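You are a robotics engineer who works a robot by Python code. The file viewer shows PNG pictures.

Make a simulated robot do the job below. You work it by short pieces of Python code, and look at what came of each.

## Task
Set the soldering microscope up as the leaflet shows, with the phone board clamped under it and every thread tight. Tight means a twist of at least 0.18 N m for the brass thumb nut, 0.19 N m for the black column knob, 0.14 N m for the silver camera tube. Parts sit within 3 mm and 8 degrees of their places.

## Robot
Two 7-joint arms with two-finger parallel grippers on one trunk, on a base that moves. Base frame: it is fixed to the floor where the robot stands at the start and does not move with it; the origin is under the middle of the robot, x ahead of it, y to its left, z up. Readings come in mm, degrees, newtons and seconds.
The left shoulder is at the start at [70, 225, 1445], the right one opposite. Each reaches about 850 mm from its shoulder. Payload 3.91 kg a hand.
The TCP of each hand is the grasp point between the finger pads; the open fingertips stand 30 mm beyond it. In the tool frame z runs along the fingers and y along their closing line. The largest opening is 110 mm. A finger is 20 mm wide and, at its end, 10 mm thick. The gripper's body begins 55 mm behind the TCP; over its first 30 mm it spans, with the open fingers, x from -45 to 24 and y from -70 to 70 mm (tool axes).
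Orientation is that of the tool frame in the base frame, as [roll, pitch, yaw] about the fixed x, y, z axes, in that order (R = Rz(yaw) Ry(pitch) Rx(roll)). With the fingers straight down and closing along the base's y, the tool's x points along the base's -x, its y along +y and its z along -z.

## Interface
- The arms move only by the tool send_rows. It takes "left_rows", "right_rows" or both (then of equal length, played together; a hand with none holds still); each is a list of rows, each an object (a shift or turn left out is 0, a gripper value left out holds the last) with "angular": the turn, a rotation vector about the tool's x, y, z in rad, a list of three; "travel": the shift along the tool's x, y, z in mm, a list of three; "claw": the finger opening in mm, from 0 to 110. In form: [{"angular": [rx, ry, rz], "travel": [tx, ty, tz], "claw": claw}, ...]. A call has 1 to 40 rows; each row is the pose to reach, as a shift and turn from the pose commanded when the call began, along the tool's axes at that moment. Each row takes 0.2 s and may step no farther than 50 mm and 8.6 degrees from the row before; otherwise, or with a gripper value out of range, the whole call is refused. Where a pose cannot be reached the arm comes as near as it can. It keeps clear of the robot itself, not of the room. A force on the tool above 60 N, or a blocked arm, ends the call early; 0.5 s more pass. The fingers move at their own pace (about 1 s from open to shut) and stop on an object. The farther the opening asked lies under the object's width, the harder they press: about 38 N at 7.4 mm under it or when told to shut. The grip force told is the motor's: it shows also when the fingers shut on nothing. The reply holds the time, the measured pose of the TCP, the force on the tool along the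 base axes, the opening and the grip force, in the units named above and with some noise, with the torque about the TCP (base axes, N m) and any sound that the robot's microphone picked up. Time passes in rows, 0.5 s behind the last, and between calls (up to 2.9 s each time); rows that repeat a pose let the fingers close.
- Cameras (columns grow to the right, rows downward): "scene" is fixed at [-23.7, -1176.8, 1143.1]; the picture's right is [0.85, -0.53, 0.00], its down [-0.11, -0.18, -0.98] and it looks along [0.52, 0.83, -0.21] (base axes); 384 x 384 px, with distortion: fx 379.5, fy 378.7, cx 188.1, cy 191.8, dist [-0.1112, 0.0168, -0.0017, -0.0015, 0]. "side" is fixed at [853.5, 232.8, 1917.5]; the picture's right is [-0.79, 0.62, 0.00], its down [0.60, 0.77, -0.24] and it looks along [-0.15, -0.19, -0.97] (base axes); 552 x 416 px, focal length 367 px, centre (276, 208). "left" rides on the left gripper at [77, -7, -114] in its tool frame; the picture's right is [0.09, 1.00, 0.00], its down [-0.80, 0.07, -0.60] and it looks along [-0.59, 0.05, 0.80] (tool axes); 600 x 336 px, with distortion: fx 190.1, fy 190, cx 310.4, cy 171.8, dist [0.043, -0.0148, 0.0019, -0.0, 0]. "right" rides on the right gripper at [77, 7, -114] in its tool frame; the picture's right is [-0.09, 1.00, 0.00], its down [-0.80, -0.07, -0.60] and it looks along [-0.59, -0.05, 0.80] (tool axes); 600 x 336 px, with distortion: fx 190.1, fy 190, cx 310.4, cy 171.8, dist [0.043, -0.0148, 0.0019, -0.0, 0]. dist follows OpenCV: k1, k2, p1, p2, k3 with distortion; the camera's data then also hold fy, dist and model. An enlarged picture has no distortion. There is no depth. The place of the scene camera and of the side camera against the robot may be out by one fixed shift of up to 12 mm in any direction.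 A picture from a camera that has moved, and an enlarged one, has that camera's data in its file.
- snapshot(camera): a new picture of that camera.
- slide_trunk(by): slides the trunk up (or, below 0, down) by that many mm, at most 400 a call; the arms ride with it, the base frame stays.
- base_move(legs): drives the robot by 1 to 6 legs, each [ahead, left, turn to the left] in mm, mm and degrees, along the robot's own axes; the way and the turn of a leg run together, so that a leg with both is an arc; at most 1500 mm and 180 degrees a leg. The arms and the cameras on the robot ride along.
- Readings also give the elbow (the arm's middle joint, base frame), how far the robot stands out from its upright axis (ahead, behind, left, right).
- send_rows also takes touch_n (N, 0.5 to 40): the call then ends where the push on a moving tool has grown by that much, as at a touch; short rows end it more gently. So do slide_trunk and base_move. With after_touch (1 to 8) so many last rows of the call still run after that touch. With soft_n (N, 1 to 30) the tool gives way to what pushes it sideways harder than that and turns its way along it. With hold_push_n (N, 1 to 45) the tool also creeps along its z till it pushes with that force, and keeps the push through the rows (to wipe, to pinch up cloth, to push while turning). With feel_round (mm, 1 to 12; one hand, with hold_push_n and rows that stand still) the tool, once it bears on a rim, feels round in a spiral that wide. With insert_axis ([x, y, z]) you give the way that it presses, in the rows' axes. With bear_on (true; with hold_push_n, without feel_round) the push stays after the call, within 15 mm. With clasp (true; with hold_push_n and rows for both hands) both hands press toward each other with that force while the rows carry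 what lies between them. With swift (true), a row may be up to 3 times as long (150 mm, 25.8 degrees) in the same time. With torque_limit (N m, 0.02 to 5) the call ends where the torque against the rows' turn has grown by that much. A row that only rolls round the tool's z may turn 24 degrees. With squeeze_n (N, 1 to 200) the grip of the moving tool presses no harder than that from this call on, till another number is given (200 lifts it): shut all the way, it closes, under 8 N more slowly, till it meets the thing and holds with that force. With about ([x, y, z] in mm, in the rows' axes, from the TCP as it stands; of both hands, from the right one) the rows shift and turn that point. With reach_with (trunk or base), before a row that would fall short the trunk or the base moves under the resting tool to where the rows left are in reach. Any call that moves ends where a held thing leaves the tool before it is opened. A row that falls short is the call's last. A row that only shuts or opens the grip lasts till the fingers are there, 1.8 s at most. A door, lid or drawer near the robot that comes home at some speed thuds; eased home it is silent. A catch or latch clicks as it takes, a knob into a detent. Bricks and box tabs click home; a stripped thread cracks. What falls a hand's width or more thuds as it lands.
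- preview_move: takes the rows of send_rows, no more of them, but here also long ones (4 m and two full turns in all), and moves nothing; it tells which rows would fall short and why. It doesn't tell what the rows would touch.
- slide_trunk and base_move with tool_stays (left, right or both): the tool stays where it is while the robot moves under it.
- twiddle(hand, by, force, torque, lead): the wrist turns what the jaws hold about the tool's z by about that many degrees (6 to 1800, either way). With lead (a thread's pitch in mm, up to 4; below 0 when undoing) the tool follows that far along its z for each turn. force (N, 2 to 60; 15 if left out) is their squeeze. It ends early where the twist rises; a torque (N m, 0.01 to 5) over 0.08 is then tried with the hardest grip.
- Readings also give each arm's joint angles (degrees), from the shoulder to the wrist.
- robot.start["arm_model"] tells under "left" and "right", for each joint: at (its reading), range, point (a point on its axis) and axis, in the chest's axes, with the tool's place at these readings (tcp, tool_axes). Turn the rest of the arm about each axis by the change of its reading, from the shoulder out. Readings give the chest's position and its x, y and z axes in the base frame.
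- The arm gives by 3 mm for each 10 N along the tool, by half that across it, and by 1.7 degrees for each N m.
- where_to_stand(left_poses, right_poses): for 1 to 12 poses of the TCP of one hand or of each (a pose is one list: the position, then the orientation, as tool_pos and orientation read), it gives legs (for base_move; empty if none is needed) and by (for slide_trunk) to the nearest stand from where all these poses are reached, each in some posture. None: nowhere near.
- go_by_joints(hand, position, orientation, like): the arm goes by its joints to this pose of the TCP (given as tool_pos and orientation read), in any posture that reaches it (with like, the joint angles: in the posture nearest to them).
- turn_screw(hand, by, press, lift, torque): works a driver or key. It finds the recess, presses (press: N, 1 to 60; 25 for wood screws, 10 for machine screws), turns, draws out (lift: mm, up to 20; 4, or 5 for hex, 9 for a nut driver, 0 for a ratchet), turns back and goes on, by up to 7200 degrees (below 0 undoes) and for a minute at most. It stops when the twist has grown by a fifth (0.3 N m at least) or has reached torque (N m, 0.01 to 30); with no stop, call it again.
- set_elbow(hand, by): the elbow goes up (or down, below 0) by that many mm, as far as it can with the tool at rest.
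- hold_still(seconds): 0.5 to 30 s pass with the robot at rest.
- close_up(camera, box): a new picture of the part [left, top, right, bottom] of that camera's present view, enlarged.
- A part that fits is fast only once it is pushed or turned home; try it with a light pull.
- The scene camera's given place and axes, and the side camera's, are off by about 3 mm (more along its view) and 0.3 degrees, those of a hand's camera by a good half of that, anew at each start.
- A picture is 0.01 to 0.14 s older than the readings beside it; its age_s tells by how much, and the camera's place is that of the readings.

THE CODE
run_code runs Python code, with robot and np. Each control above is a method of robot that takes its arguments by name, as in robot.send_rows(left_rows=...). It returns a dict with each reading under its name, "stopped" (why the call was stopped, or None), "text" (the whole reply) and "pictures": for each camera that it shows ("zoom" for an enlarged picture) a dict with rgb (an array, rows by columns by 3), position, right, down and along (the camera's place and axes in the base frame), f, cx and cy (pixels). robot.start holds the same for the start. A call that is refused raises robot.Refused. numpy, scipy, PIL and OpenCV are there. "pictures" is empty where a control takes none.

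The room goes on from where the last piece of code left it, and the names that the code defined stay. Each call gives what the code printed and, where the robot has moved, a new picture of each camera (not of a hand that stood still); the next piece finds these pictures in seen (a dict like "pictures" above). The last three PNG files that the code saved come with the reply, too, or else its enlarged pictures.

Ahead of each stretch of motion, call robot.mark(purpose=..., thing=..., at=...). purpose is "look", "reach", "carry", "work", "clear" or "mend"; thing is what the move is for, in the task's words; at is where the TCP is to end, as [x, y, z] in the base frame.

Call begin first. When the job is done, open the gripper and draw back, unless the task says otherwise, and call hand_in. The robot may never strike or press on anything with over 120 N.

Request:
begin()

```text
The code runs in /workdir/runs/start0.
time: 0.0
left_tool_pos: [525.7, 356.8, 972.4]
left_orientation: [-179.9, -0.2, 180.0]
left_force: [0.3, -0.1, 0.0]
left_torque: [0.0, 0.02, 0.02]
left_grip_width: 110.4
left_gripper_force: 0.1
left_joint angles: [17.2, 4.9, 16.1, 75.1, -4.2, -92.8, -12.6]
left_elbow: [176.6, 254.7, 1164.1]
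right_tool_pos: [366.9, -77.5, 1023.6]
right_orientation: [180.0, -0.2, 179.9]
right_force: [0.1, 0.3, 0.5]
right_torque: [-0.01, 0.01, 0.01]
right_grip_width: 109.6
right_gripper_force: 0.0
right_joint angles: [-7.7, 4.2, -26.5, 113.0, 0.9, -104.1, 26.0]
right_elbow: [48.8, -237.1, 1146.5]
trunk travel left (down, up): [-940.0, 0.0]
robot x, y, heading: [0.3, -1.0, 0.1]
stands out: [571.0, 265.0, 426.0, 303.0]
chest position: [4.4, 2.1, 1444.8]
chest axes: [[1.0, 0.0, -0.0031], [0.0, 1.0, -0.0008], [0.0031, 0.0008, 1.0]]
at 0 s; pictures: scene, right, left, side
```

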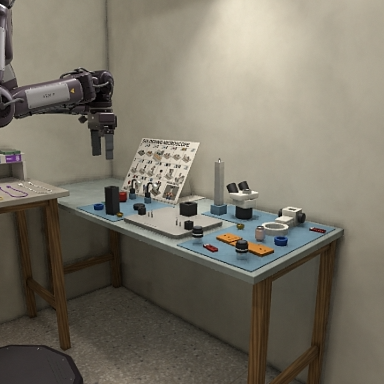

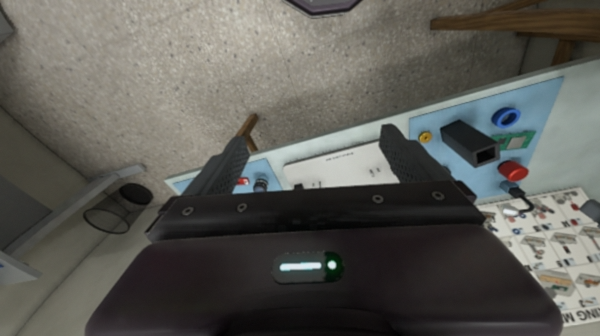

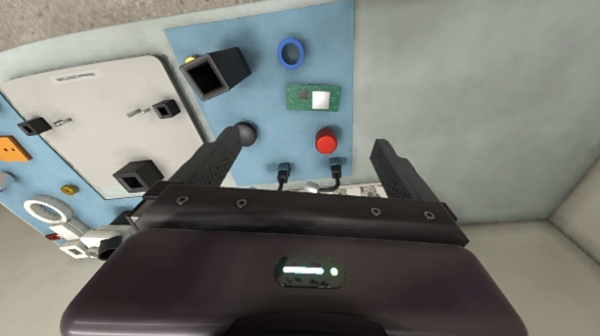

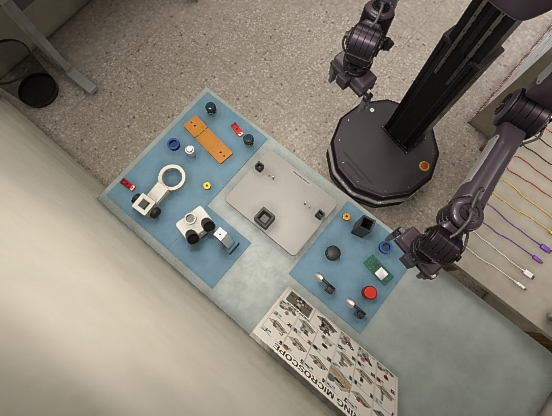

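```python
from PIL import Image
import cv2
def save(p,name,s=1):
    im=Image.fromarray(p['rgb'] if isinstance(p,dict) else p)
    if s!=1: im=im.resize((int(im.width*s),int(im.height*s)),Image.LANCZOS)
    im.save(name)
r=robot.close_up(camera='scene',box=[115,130,205,220])
print(r['text']); print({k:(v if k!='rgb' else v.shape) for k,v in r['pictures']['zoom'].items()})
save(r['pictures']['zoom'],'a.png',2)
r=robot.close_up(camera='side',box=[245,280,405,416])
print({k:(v if k!='rgb' else v.shape) for k,v in r['pictures']['zoom'].items()})
save(r['pictures']['zoom'],'b.png',2)
print(robot.start.keys())
print(robot.start['arm_model'])
```

```text
4.24 times; it has an f, cx and cy of its own
{'position': array([  -23.7, -1176.8,  1143.1]), 'right': array([ 0.8451, -0.5346,  0.    ]), 'down': array([-0.1124, -0.1777, -0.9776]), 'along': array([ 0.5227,  0.8262, -0.2103]), 'f': 1607.9, 'cx': 311.5, 'cy': 263.5, 'age_s': 0.069, 'rgb': (384, 384, 3)}
{'position': array([ 853.5,  232.8, 1917.5]), 'right': array([-0.7883,  0.6153,  0.    ]), 'down': array([ 0.5979,  0.7659, -0.2366]), 'along': array([-0.1456, -0.1865, -0.9716]), 'f': 1122.8, 'cx': 126.1, 'cy': -220.2, 'age_s': 0.084, 'rgb': (416, 552, 3)}
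dict_keys(['stopped', 'text', 'time', 'left_tool_pos', 'left_orientation', 'left_force', 'left_torque', 'left_grip_width', 'left_gripper_force', 'left_joint angles', 'left_elbow', 'right_tool_pos', 'right_orientation', 'right_force', 'right_torque', 'right_grip_width', 'right_gripper_force', 'right_joint angles', 'right_elbow', 'trunk travel left (down, up)', 'robot x, y, heading', 'stands out', 'chest position', 'chest axes', 'pictures', 'arm_model'])
{'left': {'at': [17.17, 4.91, 16.15, 75.1, -4.25, -92.82, -12.6], 'range': [[-66.0, 170.0], [-23.0, 147.0], [-147.0, 147.0], [2.0, 144.0], [-84.0, 84.0], [-115.0, 115.0], [-172.0, 172.0]], 'point': [[65.6, 153.8, 0.5], [65.6, 223.8, 0.6], [92.3, 231.6, -85.0], [172.9, 255.3, -278.5], [446.3, 338.1, -283.0], [519.4, 354.4, -278.9], [519.6, 354.5, -333.9]], 'axis': [[0.0, -1.0, -0.0008], [0.9545, -0.0002, 0.2982], [-0.2971, -0.0863, 0.9509], [0.2899, -0.957, 0.0037], [-0.0532, -0.0123, 0.9985], [0.2183, -0.9759, -0.0004], [-0.0051, -0.0015, 1.0]], 'slides': [False, False, False, False, False, False, False], 'tcp': [520.3, 354.7, -468.9], 'tool_axes': [[-1.0, -0.0002, -0.0051], [-0.0002, 1.0, 0.0015], [0.0051, 0.0015, -1.0]]}, 'right': {'at': [-7.72, 4.18, -26.52, 113.02, 0.88, -104.14, 25.97], 'range': [[-66.0, 170.0], [-23.0, 147.0], [-147.0, 147.0], [2.0, 144.0], [-84.0, 84.0], [-115.0, 115.0], [-172.0, 172.0]], 'point': [[65.6, -156.2, 0.3], [65.6, -226.2, 0.2], [53.8, -232.6, -88.8], [43.9, -238.9, -299.4], [294.6, -111.8, -247.8], [359.9, -80.0, -229.1], [360.1, -79.9, -284.1]], 'axis': [[0.0, -1.0, -0.0008], [-0.9913, -0.0001, 0.1314], [-0.131, -0.072, -0.9888], [0.4512, -0.8924, 0.0052], [0.2246, 0.1079, -0.9685], [0.4378, -0.8991, 0.0014], [0.0051, 0.001, -1.0]], 'slides': [False, False, False, False, False, False, False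], 'tcp': [360.8, -79.8, -419.1], 'tool_axes': [[-1.0, 0.0, -0.0051], [0.0, 1.0, 0.001], [0.0051, 0.001, -1.0]]}}
at 0 s; pictures: a.png, b.png
```

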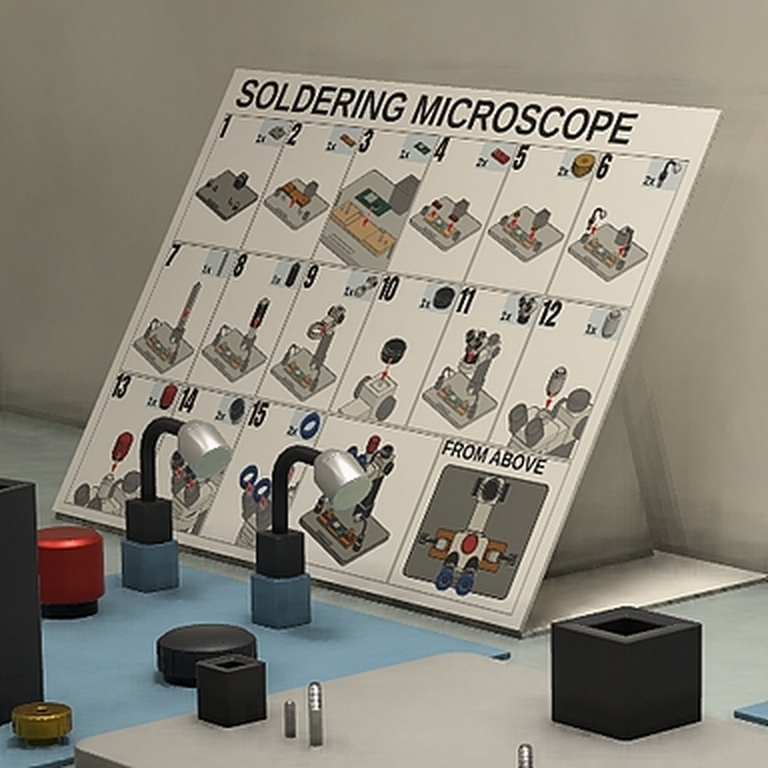

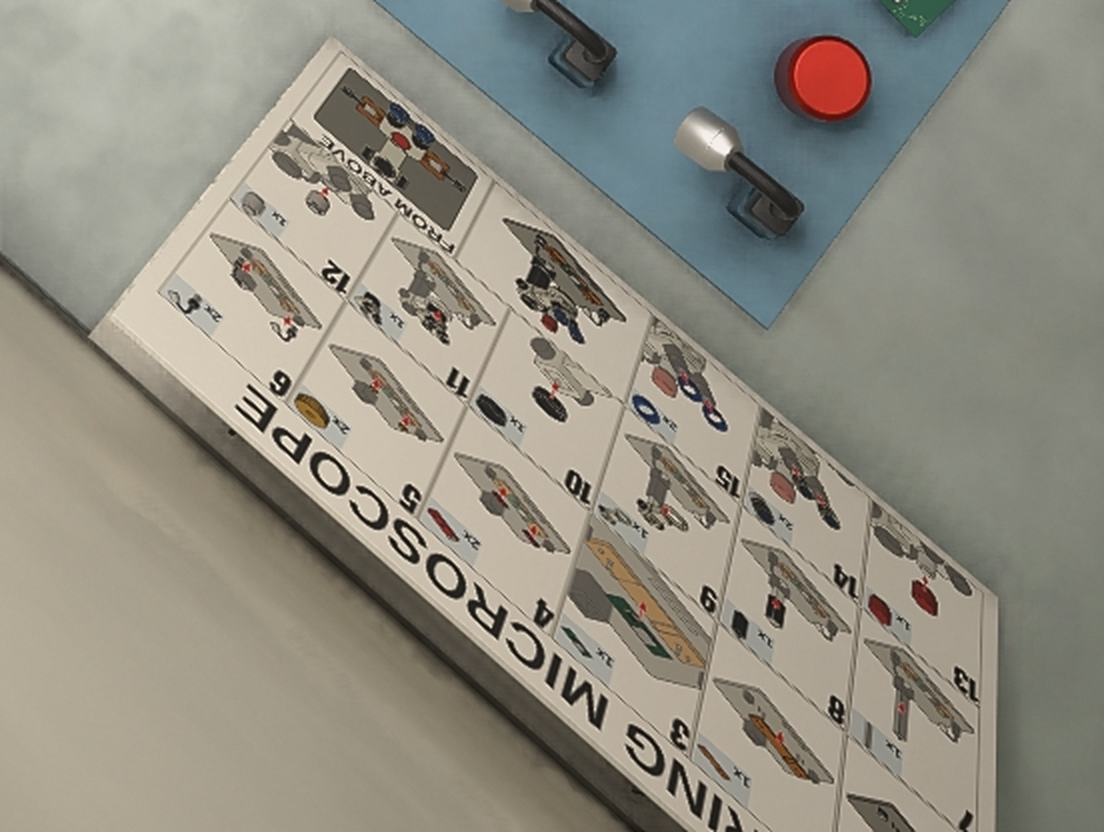

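```python
def zoom(cam,box,name=None,s=2):
    r=robot.close_up(camera=cam,box=list(box)); p=r['pictures']['zoom']
    if name: save(p,name,s)
    return p
z1=zoom('scene',[132,138,172,178],'a.png',3)
z2=zoom('scene',[160,138,200,178],'b.png',3)
z3=zoom('scene',[120,165,160,205],'c.png',3)
print(z1['f'])
```

```text
3618.6
at 0 s; pictures: a.png, b.png, c.png
```

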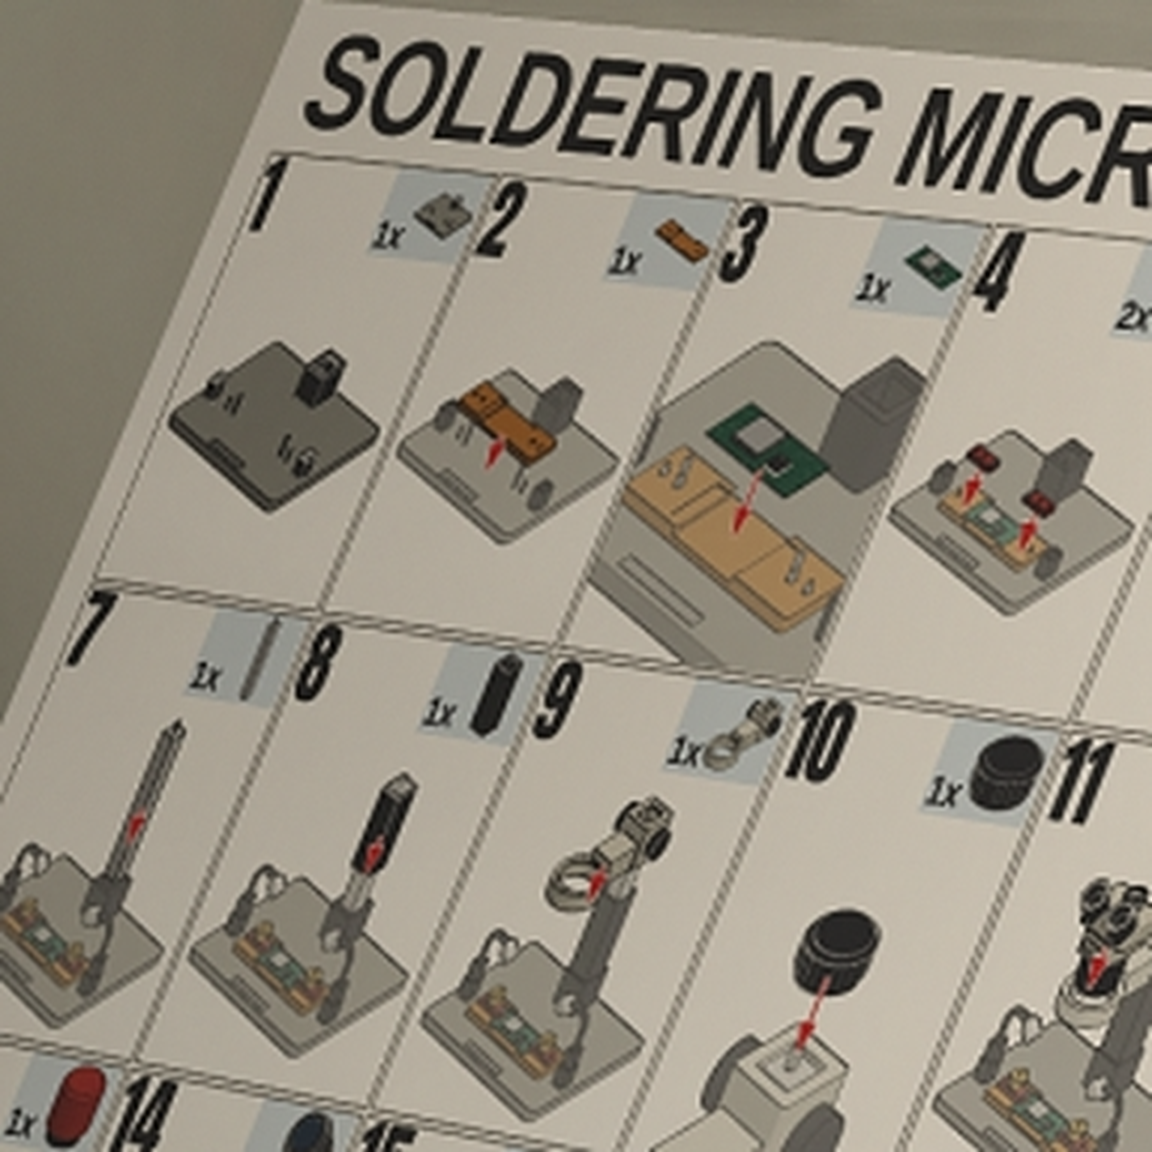

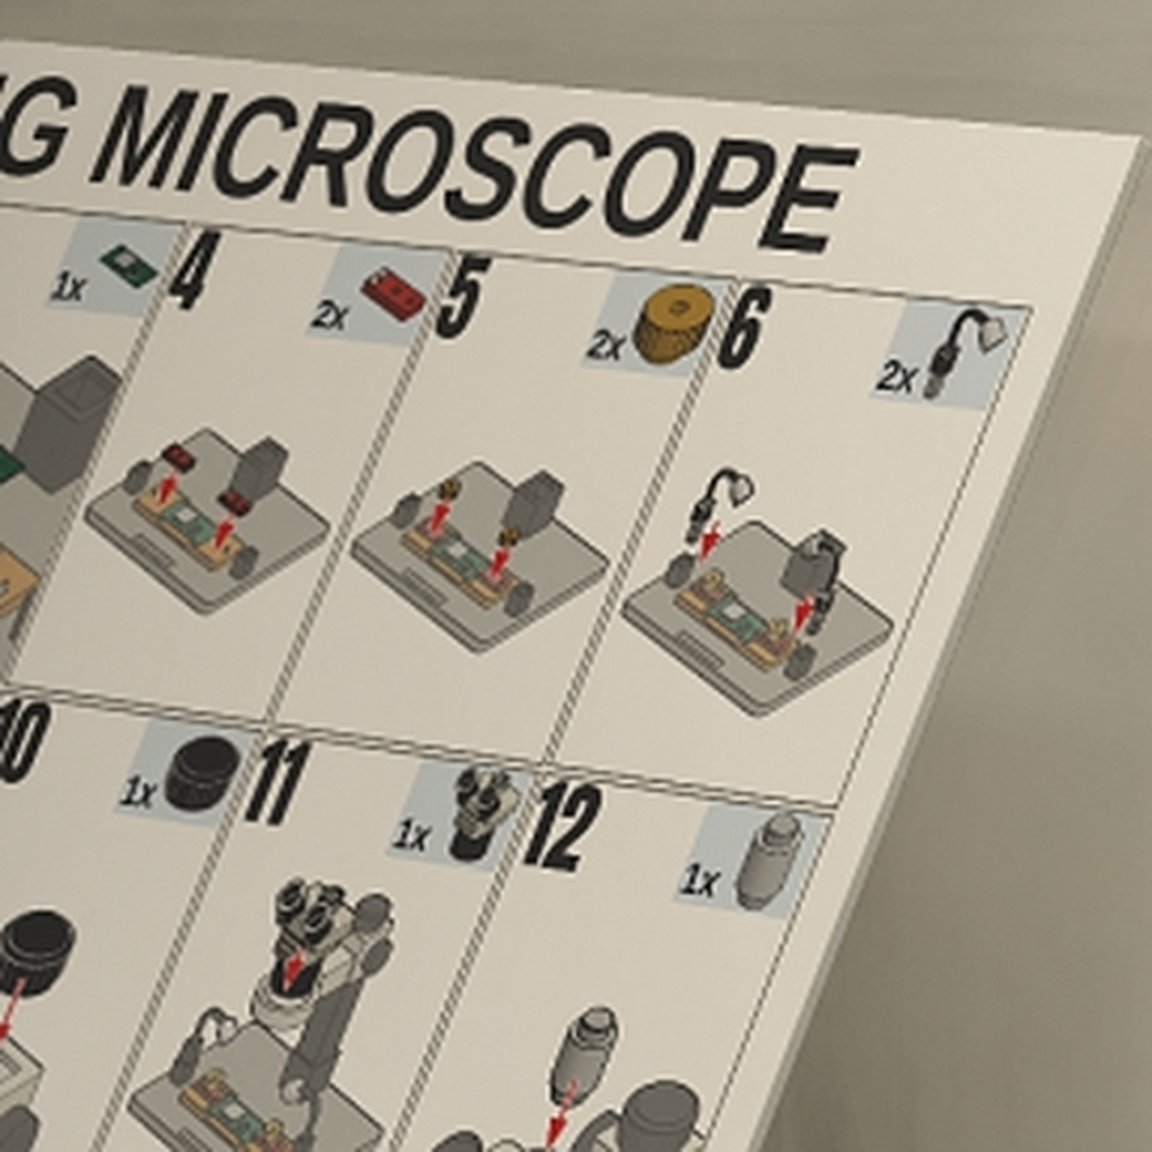

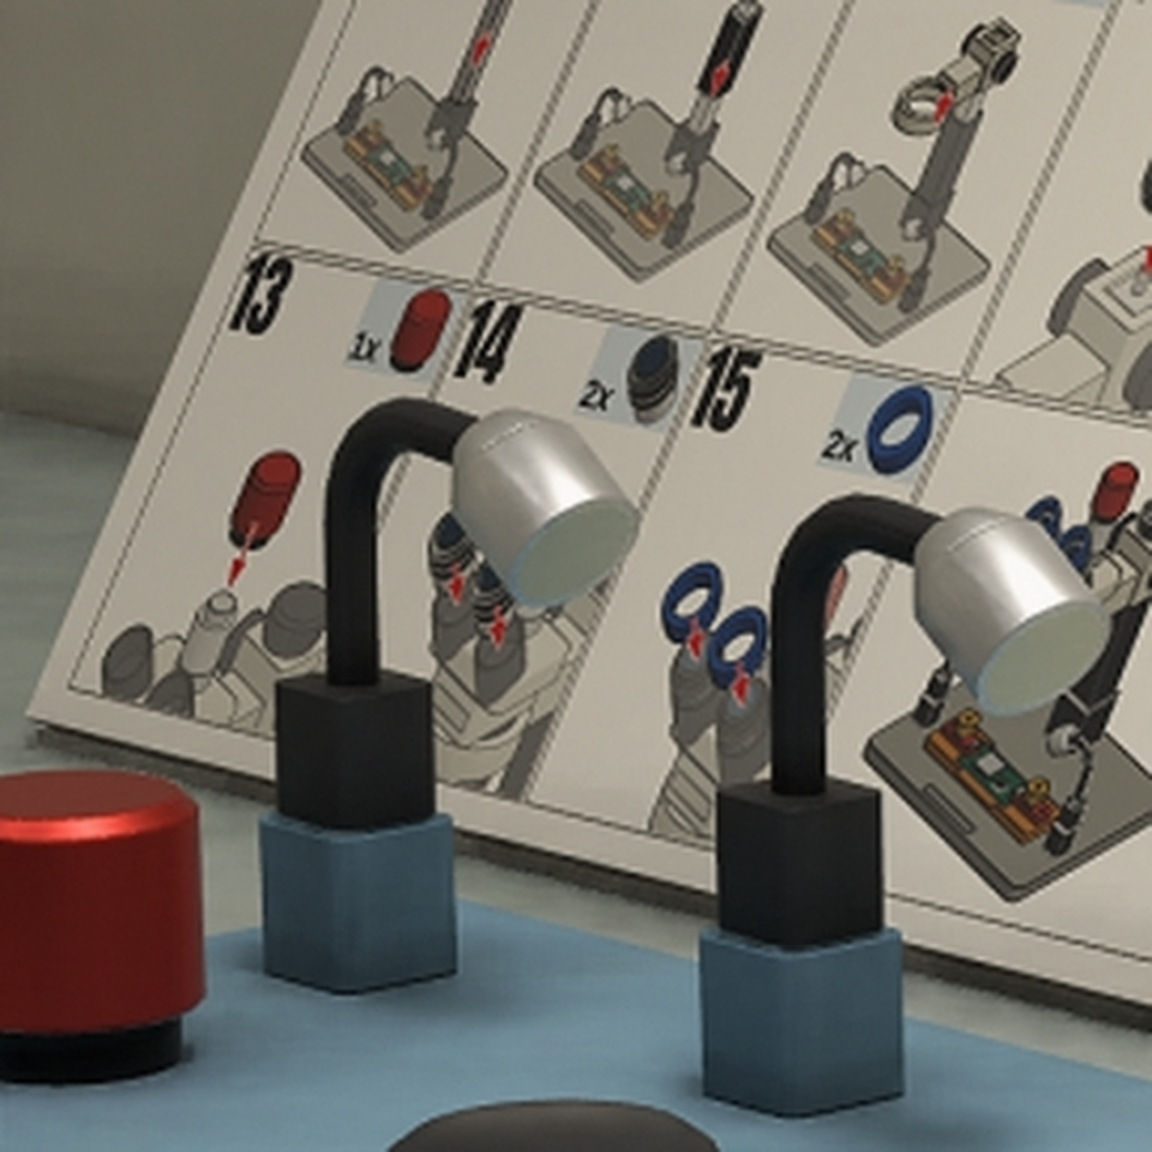

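```python
z1=zoom('scene',[148,168,188,208],'a.png',3)
z2=zoom('scene',[170,155,260,245],'b.png',3)
z3=zoom('scene',[240,175,330,265],'c.png',3)
```

```text
at 0 s; pictures: a.png, b.png, c.png
```

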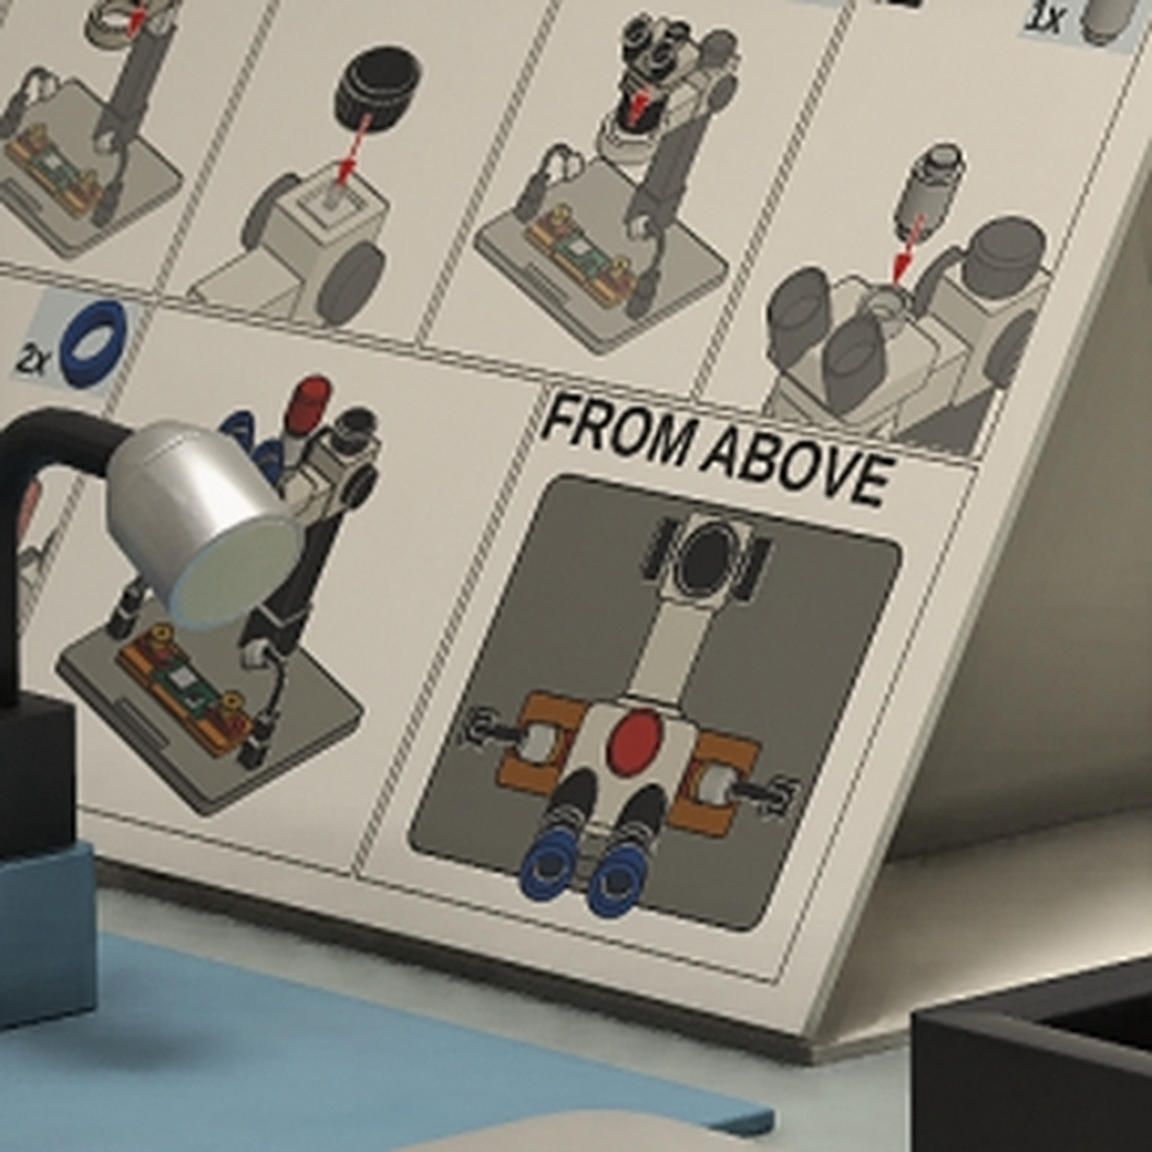

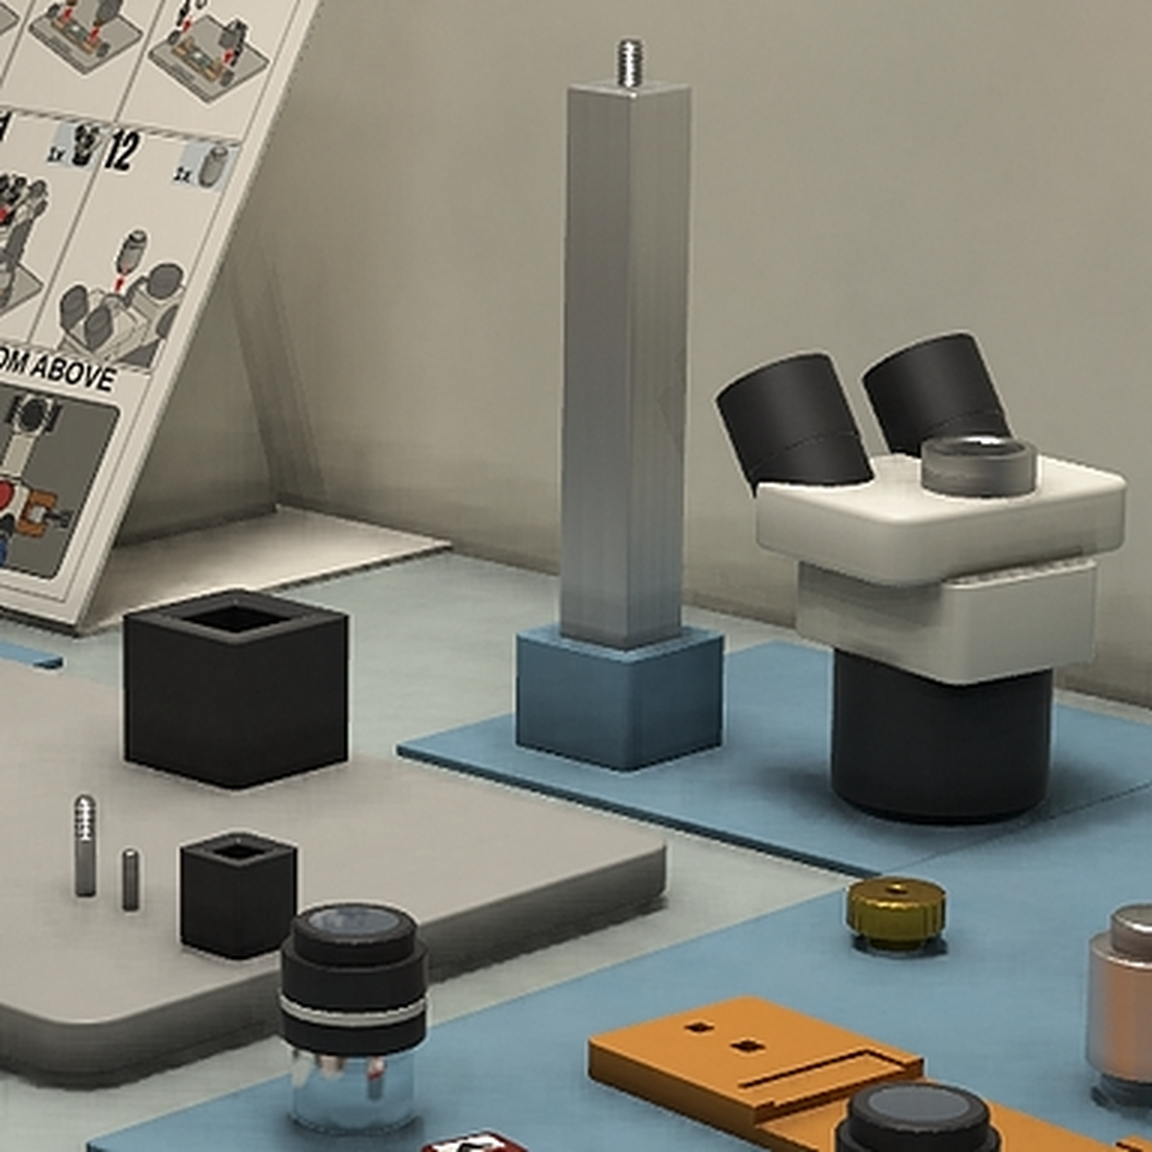

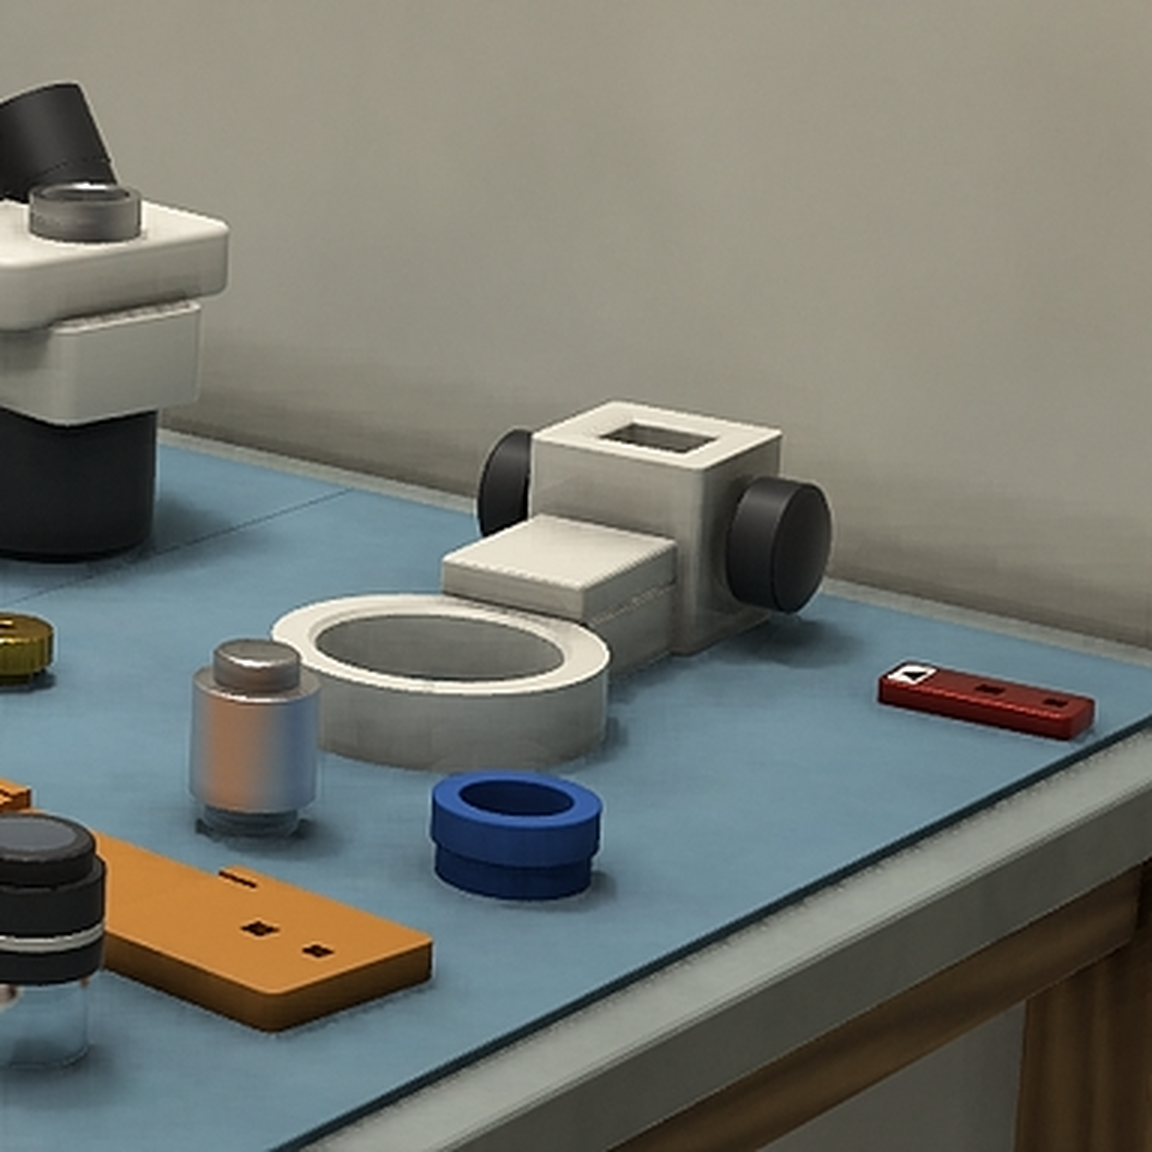

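```python
z1=zoom('side',[150,90,290,195],'a.png',2)
z2=zoom('side',[110,160,250,265],'b.png',2)
z3=zoom('side',[215,145,365,258],'c.png',2)
```

```text
at 0 s; pictures: a.png, b.png, c.png
```

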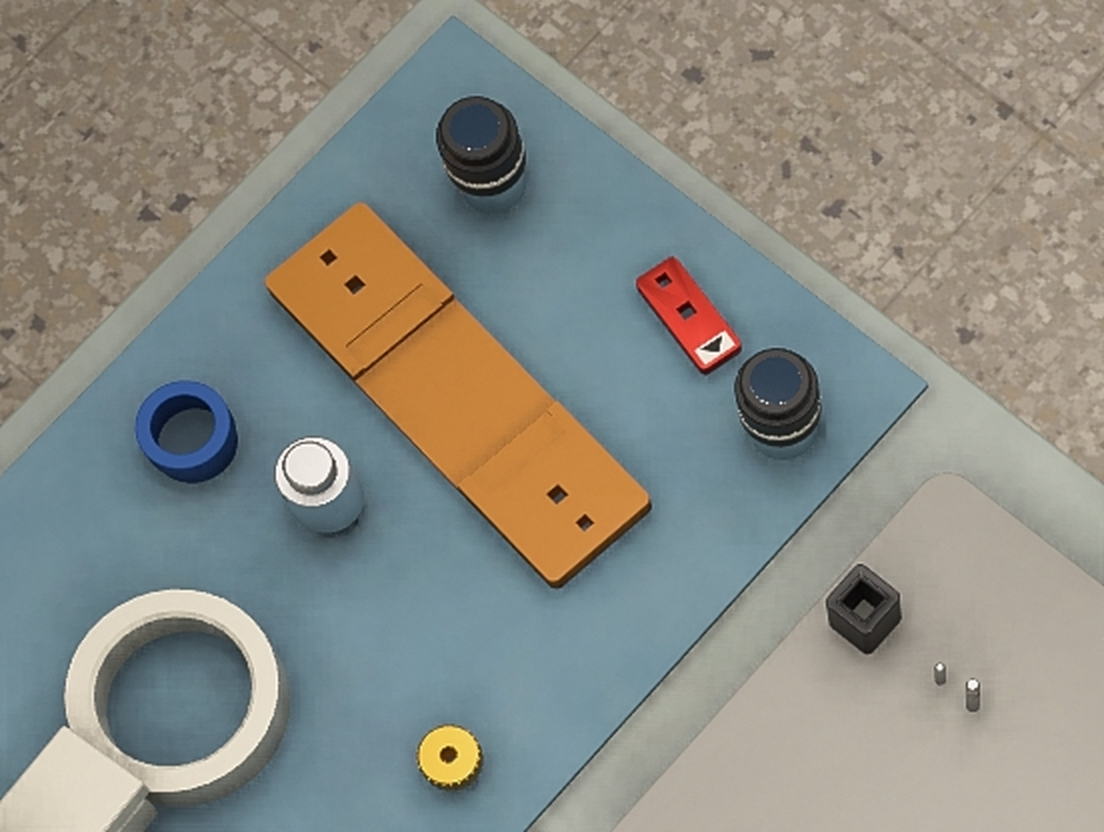

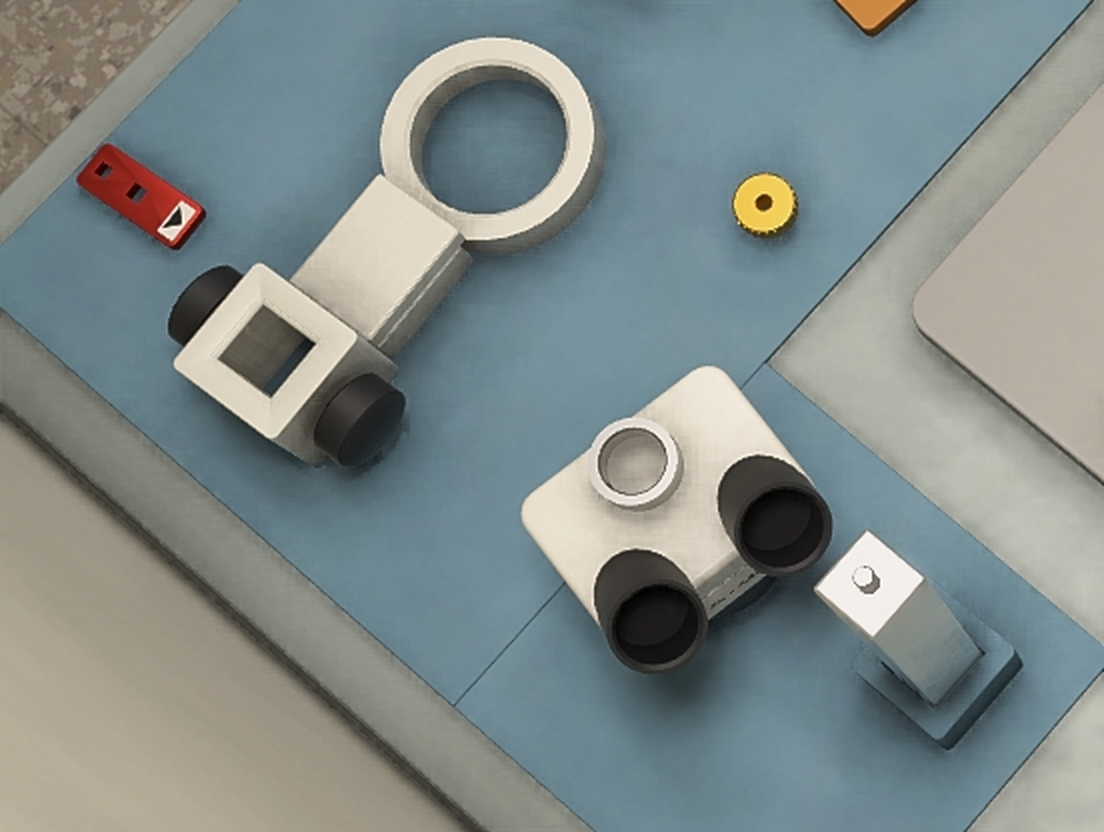

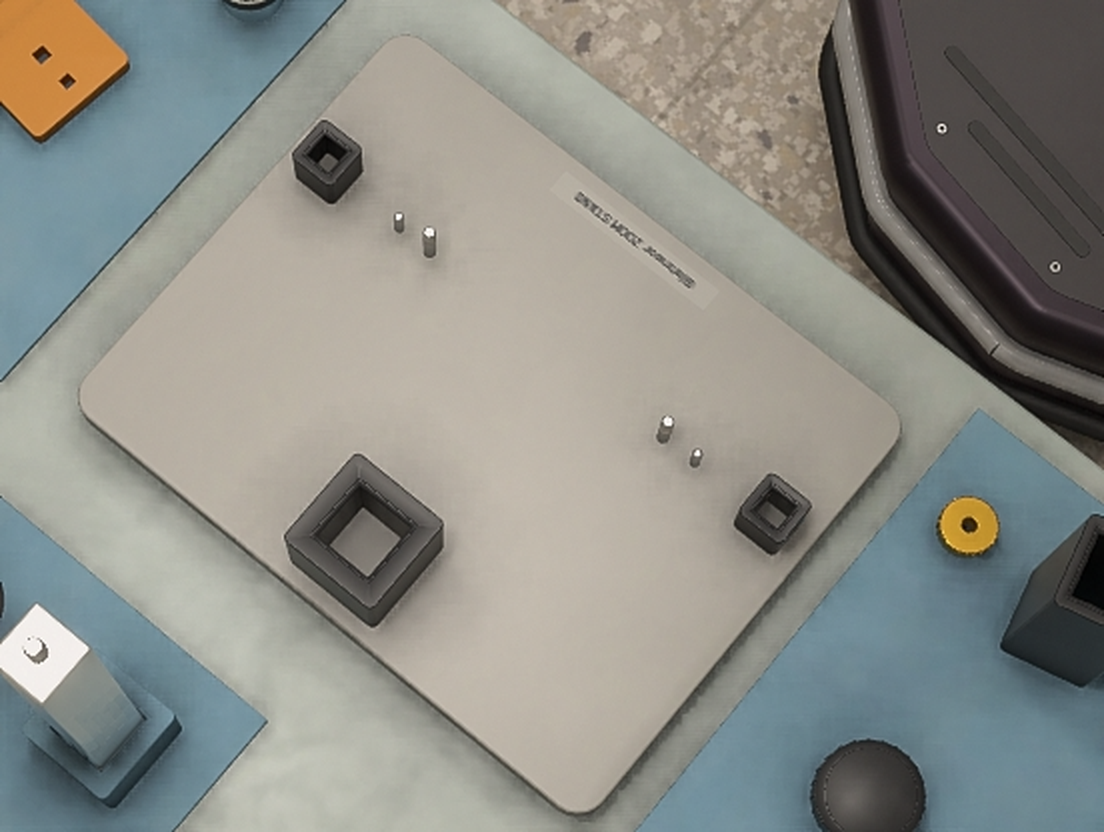

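```python
z1=zoom('side',[300,205,420,325],'a.png',2)
z2=zoom('scene',[90,175,160,245],'b.png',3)
z3=zoom('left',[170,20,380,200],'c.png',2)
```

```text
at 0 s; pictures: a.png, b.png, c.png
```

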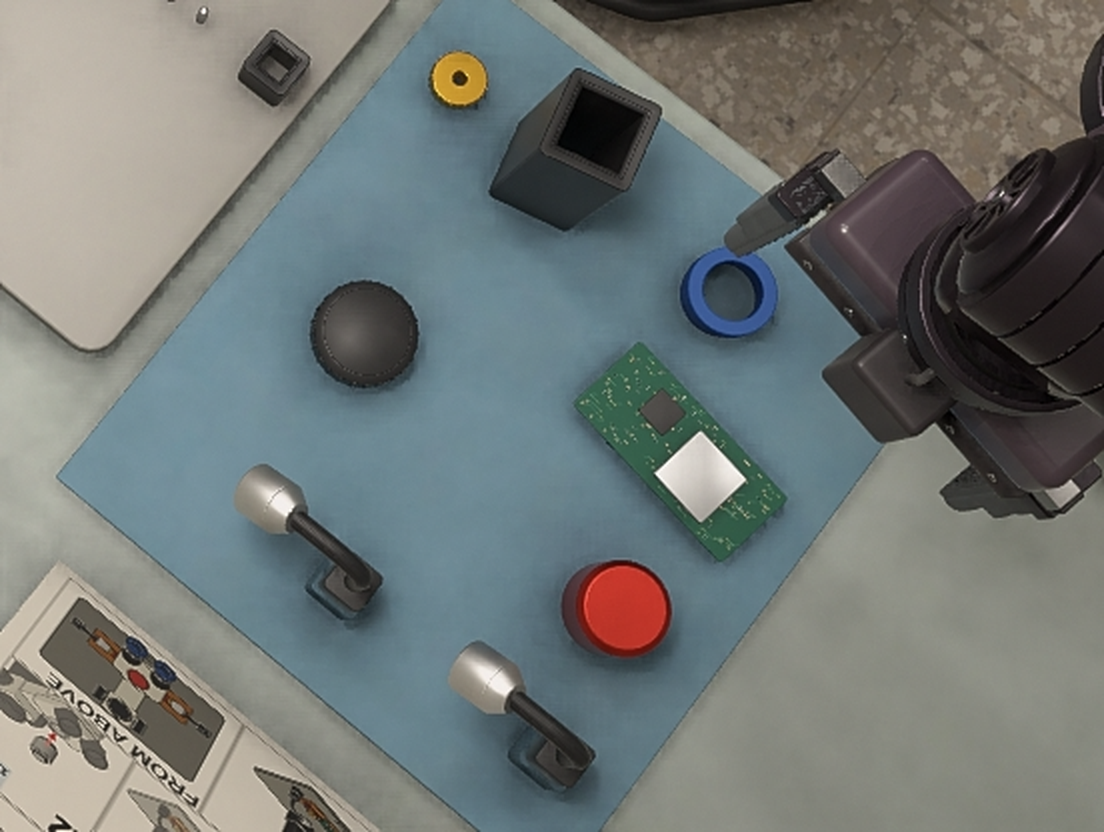

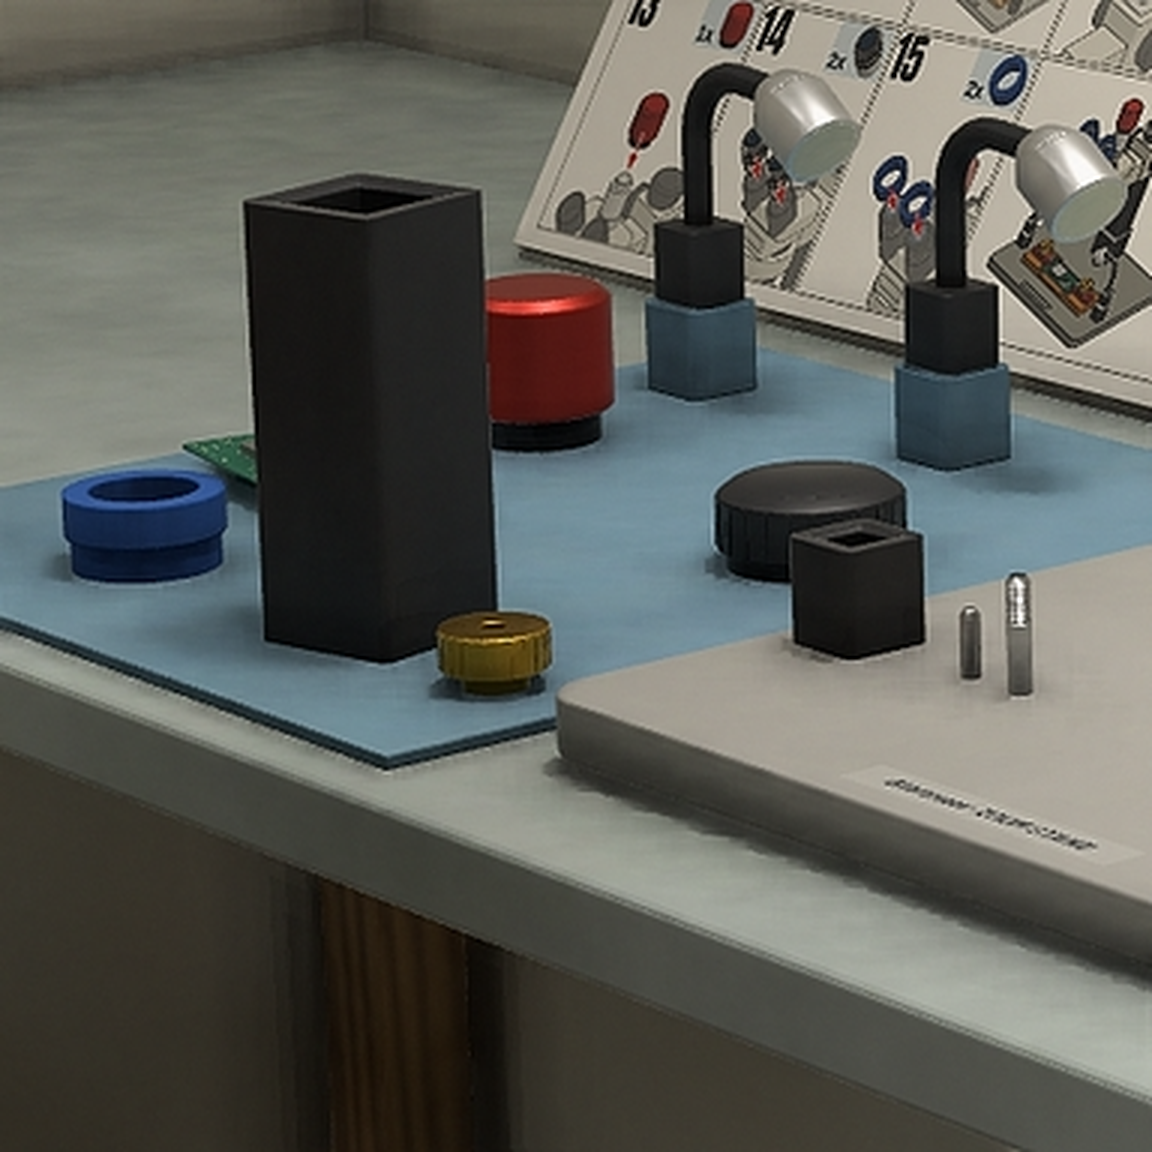

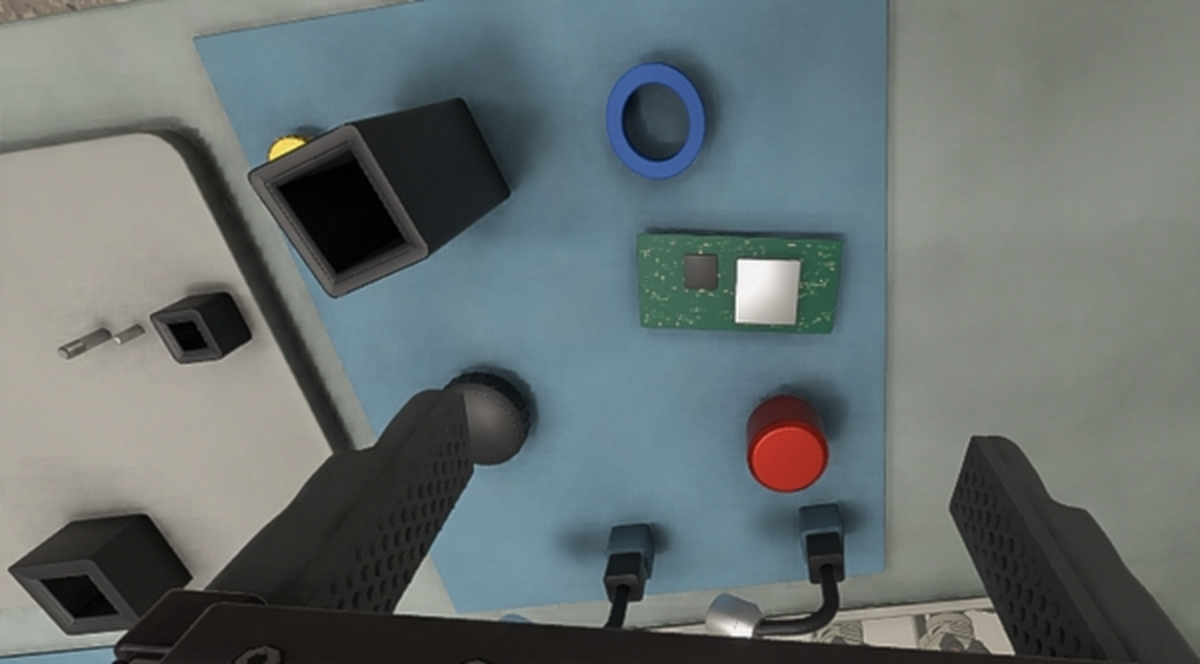

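```python
from scipy.spatial.transform import Rotation as Rot
from scipy.optimize import least_squares
from PIL import ImageDraw
np.set_printoptions(precision=2,suppress=True,linewidth=160)
S0=robot.start
for k,p in S0['pictures'].items(): print(k,{a:(b if a!='rgb' else b.shape) for a,b in p.items()})
def camR(p):
    R=np.array([p['right'],p['down'],p['along']],float).T
    U,_,Vt=np.linalg.svd(R); return U@Vt
def ray0(p,u,v):
    d=np.array([(u-p['cx'])/p['f'],(v-p['cy'])/p.get('fy',p['f']),1.0]); d=camR(p)@d
    return np.array(p['position'],float),d/np.linalg.norm(d)
def tri(rays):
    A=np.zeros((3,3));b=np.zeros(3)
    for o,d in rays:
        M=np.eye(3)-np.outer(d,d);A+=M;b+=M@o
    P=np.linalg.solve(A,b)
    return P,[float(np.round(np.linalg.norm(np.cross(P-o,d)),2)) for o,d in rays]
sA=zoom('side',[150,90,290,195]); sB=zoom('side',[110,160,250,265]); sC=zoom('side',[215,145,365,258]); sD=zoom('side',[300,205,420,325])
cA=zoom('scene',[170,155,260,245]); cB=zoom('scene',[240,175,330,265]); cC=zoom('scene',[90,175,160,245]); lA=zoom('left',[170,20,380,200])
def rr(p,u,v,s): return ray0(p,u/s,v/s)
for n,rs in dict(
 studR_top=[rr(sC,429,232,2),rr(cA,85,797,3)],
 studL_top=[rr(sC,668,421,2),rr(cC,1018,575,3),rr(lA,62,352,2)],
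 nutR=[rr(sB,764,202,2),rr(cA,897,888,3)],
 nutL=[rr(sD,460,78,2),rr(cC,494,623,3)],
 colTop=[rr(sB,863,575,2),rr(cA,629,41,3)],
 matL=[rr(sC,979,410,2),rr(cC,388,757,3),rr(lA,194,38,2)],
 sock=[rr(sC,364,530,2),rr(cA,236,615,3),rr(lA,80,597,2)],
 sockL=[rr(sC,775,506,2),rr(cC,857,538,3),rr(lA,184,336,2)],
 sockR=[rr(sC,326,151,2),rr(cA,239,848,3)],
 clamp2=[rr(sB,137,192,2),rr(cB,990,689,3)],
 ).items(): print(n,*tri(rs))
```

```text
scene {'position': array([  -23.7, -1176.8,  1143.1]), 'right': array([ 0.85, -0.53,  0.  ]), 'down': array([-0.11, -0.18, -0.98]), 'along': array([ 0.52,  0.83, -0.21]), 'f': 379.5, 'cx': 188.1, 'cy': 191.8, 'fy': 378.7, 'dist': array([-0.11,  0.02, -0.  , -0.  ,  0.  ]), 'model': 'radial', 'age_s': 0.069, 'rgb': (384, 384, 3)}
right {'position': array([ 288.6,  -70. , 1138.5]), 'right': array([ 0.09,  1.  , -0.  ]), 'down': array([ 0.8 , -0.07,  0.59]), 'along': array([ 0.59, -0.05, -0.8 ]), 'f': 190.1, 'cx': 310.4, 'cy': 171.8, 'fy': 190.0, 'dist': array([ 0.04, -0.01,  0.  , -0.  ,  0.  ]), 'model': 'radial', 'age_s': 0.034, 'rgb': (336, 600, 3)}
left {'position': array([ 449.3,  348.9, 1085.7]), 'right': array([-0.09,  1.  ,  0.  ]), 'down': array([0.8 , 0.07, 0.59]), 'along': array([ 0.59,  0.05, -0.8 ]), 'f': 190.1, 'cx': 310.4, 'cy': 171.8, 'fy': 190.0, 'dist': array([ 0.04, -0.01,  0.  , -0.  ,  0.  ]), 'model': 'radial', 'age_s': 0.047, 'rgb': (336, 600, 3)}
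side {'position': array([ 853.5,  232.8, 1917.5]), 'right': array([-0.79,  0.62,  0.  ]), 'down': array([ 0.6 ,  0.77, -0.24]), 'along': array([-0.15, -0.19, -0.97]), 'f': 367.1, 'cx': 276.0, 'cy': 208.0, 'age_s': 0.084, 'rgb': (416, 552, 3)}
studR_top [624.77 -75.51 776.26] [0.54, 0.54]
studL_top [594.21  58.31 774.04] [1.4, 3.39, 4.13]
nutR [ 813.32 -194.94  749.87] [1.76, 1.76]
nutL [514.03 172.31 750.71] [0.23, 0.23]
colTop [870.16   9.04 959.99] [1.4, 1.4]
matL [470.83 134.8  732.79] [1.32, 1.12, 1.87]
sock [730.61  17.72 789.85] [0.88, 5.2, 5.65]
sockL [581.38 115.97 772.8 ] [1.04, 2.48, 3.07]
sockR [ 637.44 -134.56  774.5 ] [0.62, 0.62]
clamp2 [1020.99 -366.85  740.92] [2.56, 2.56]
at 0 s; pictures: 021_zoom.png, 022_zoom.png, 023_zoom.png
```

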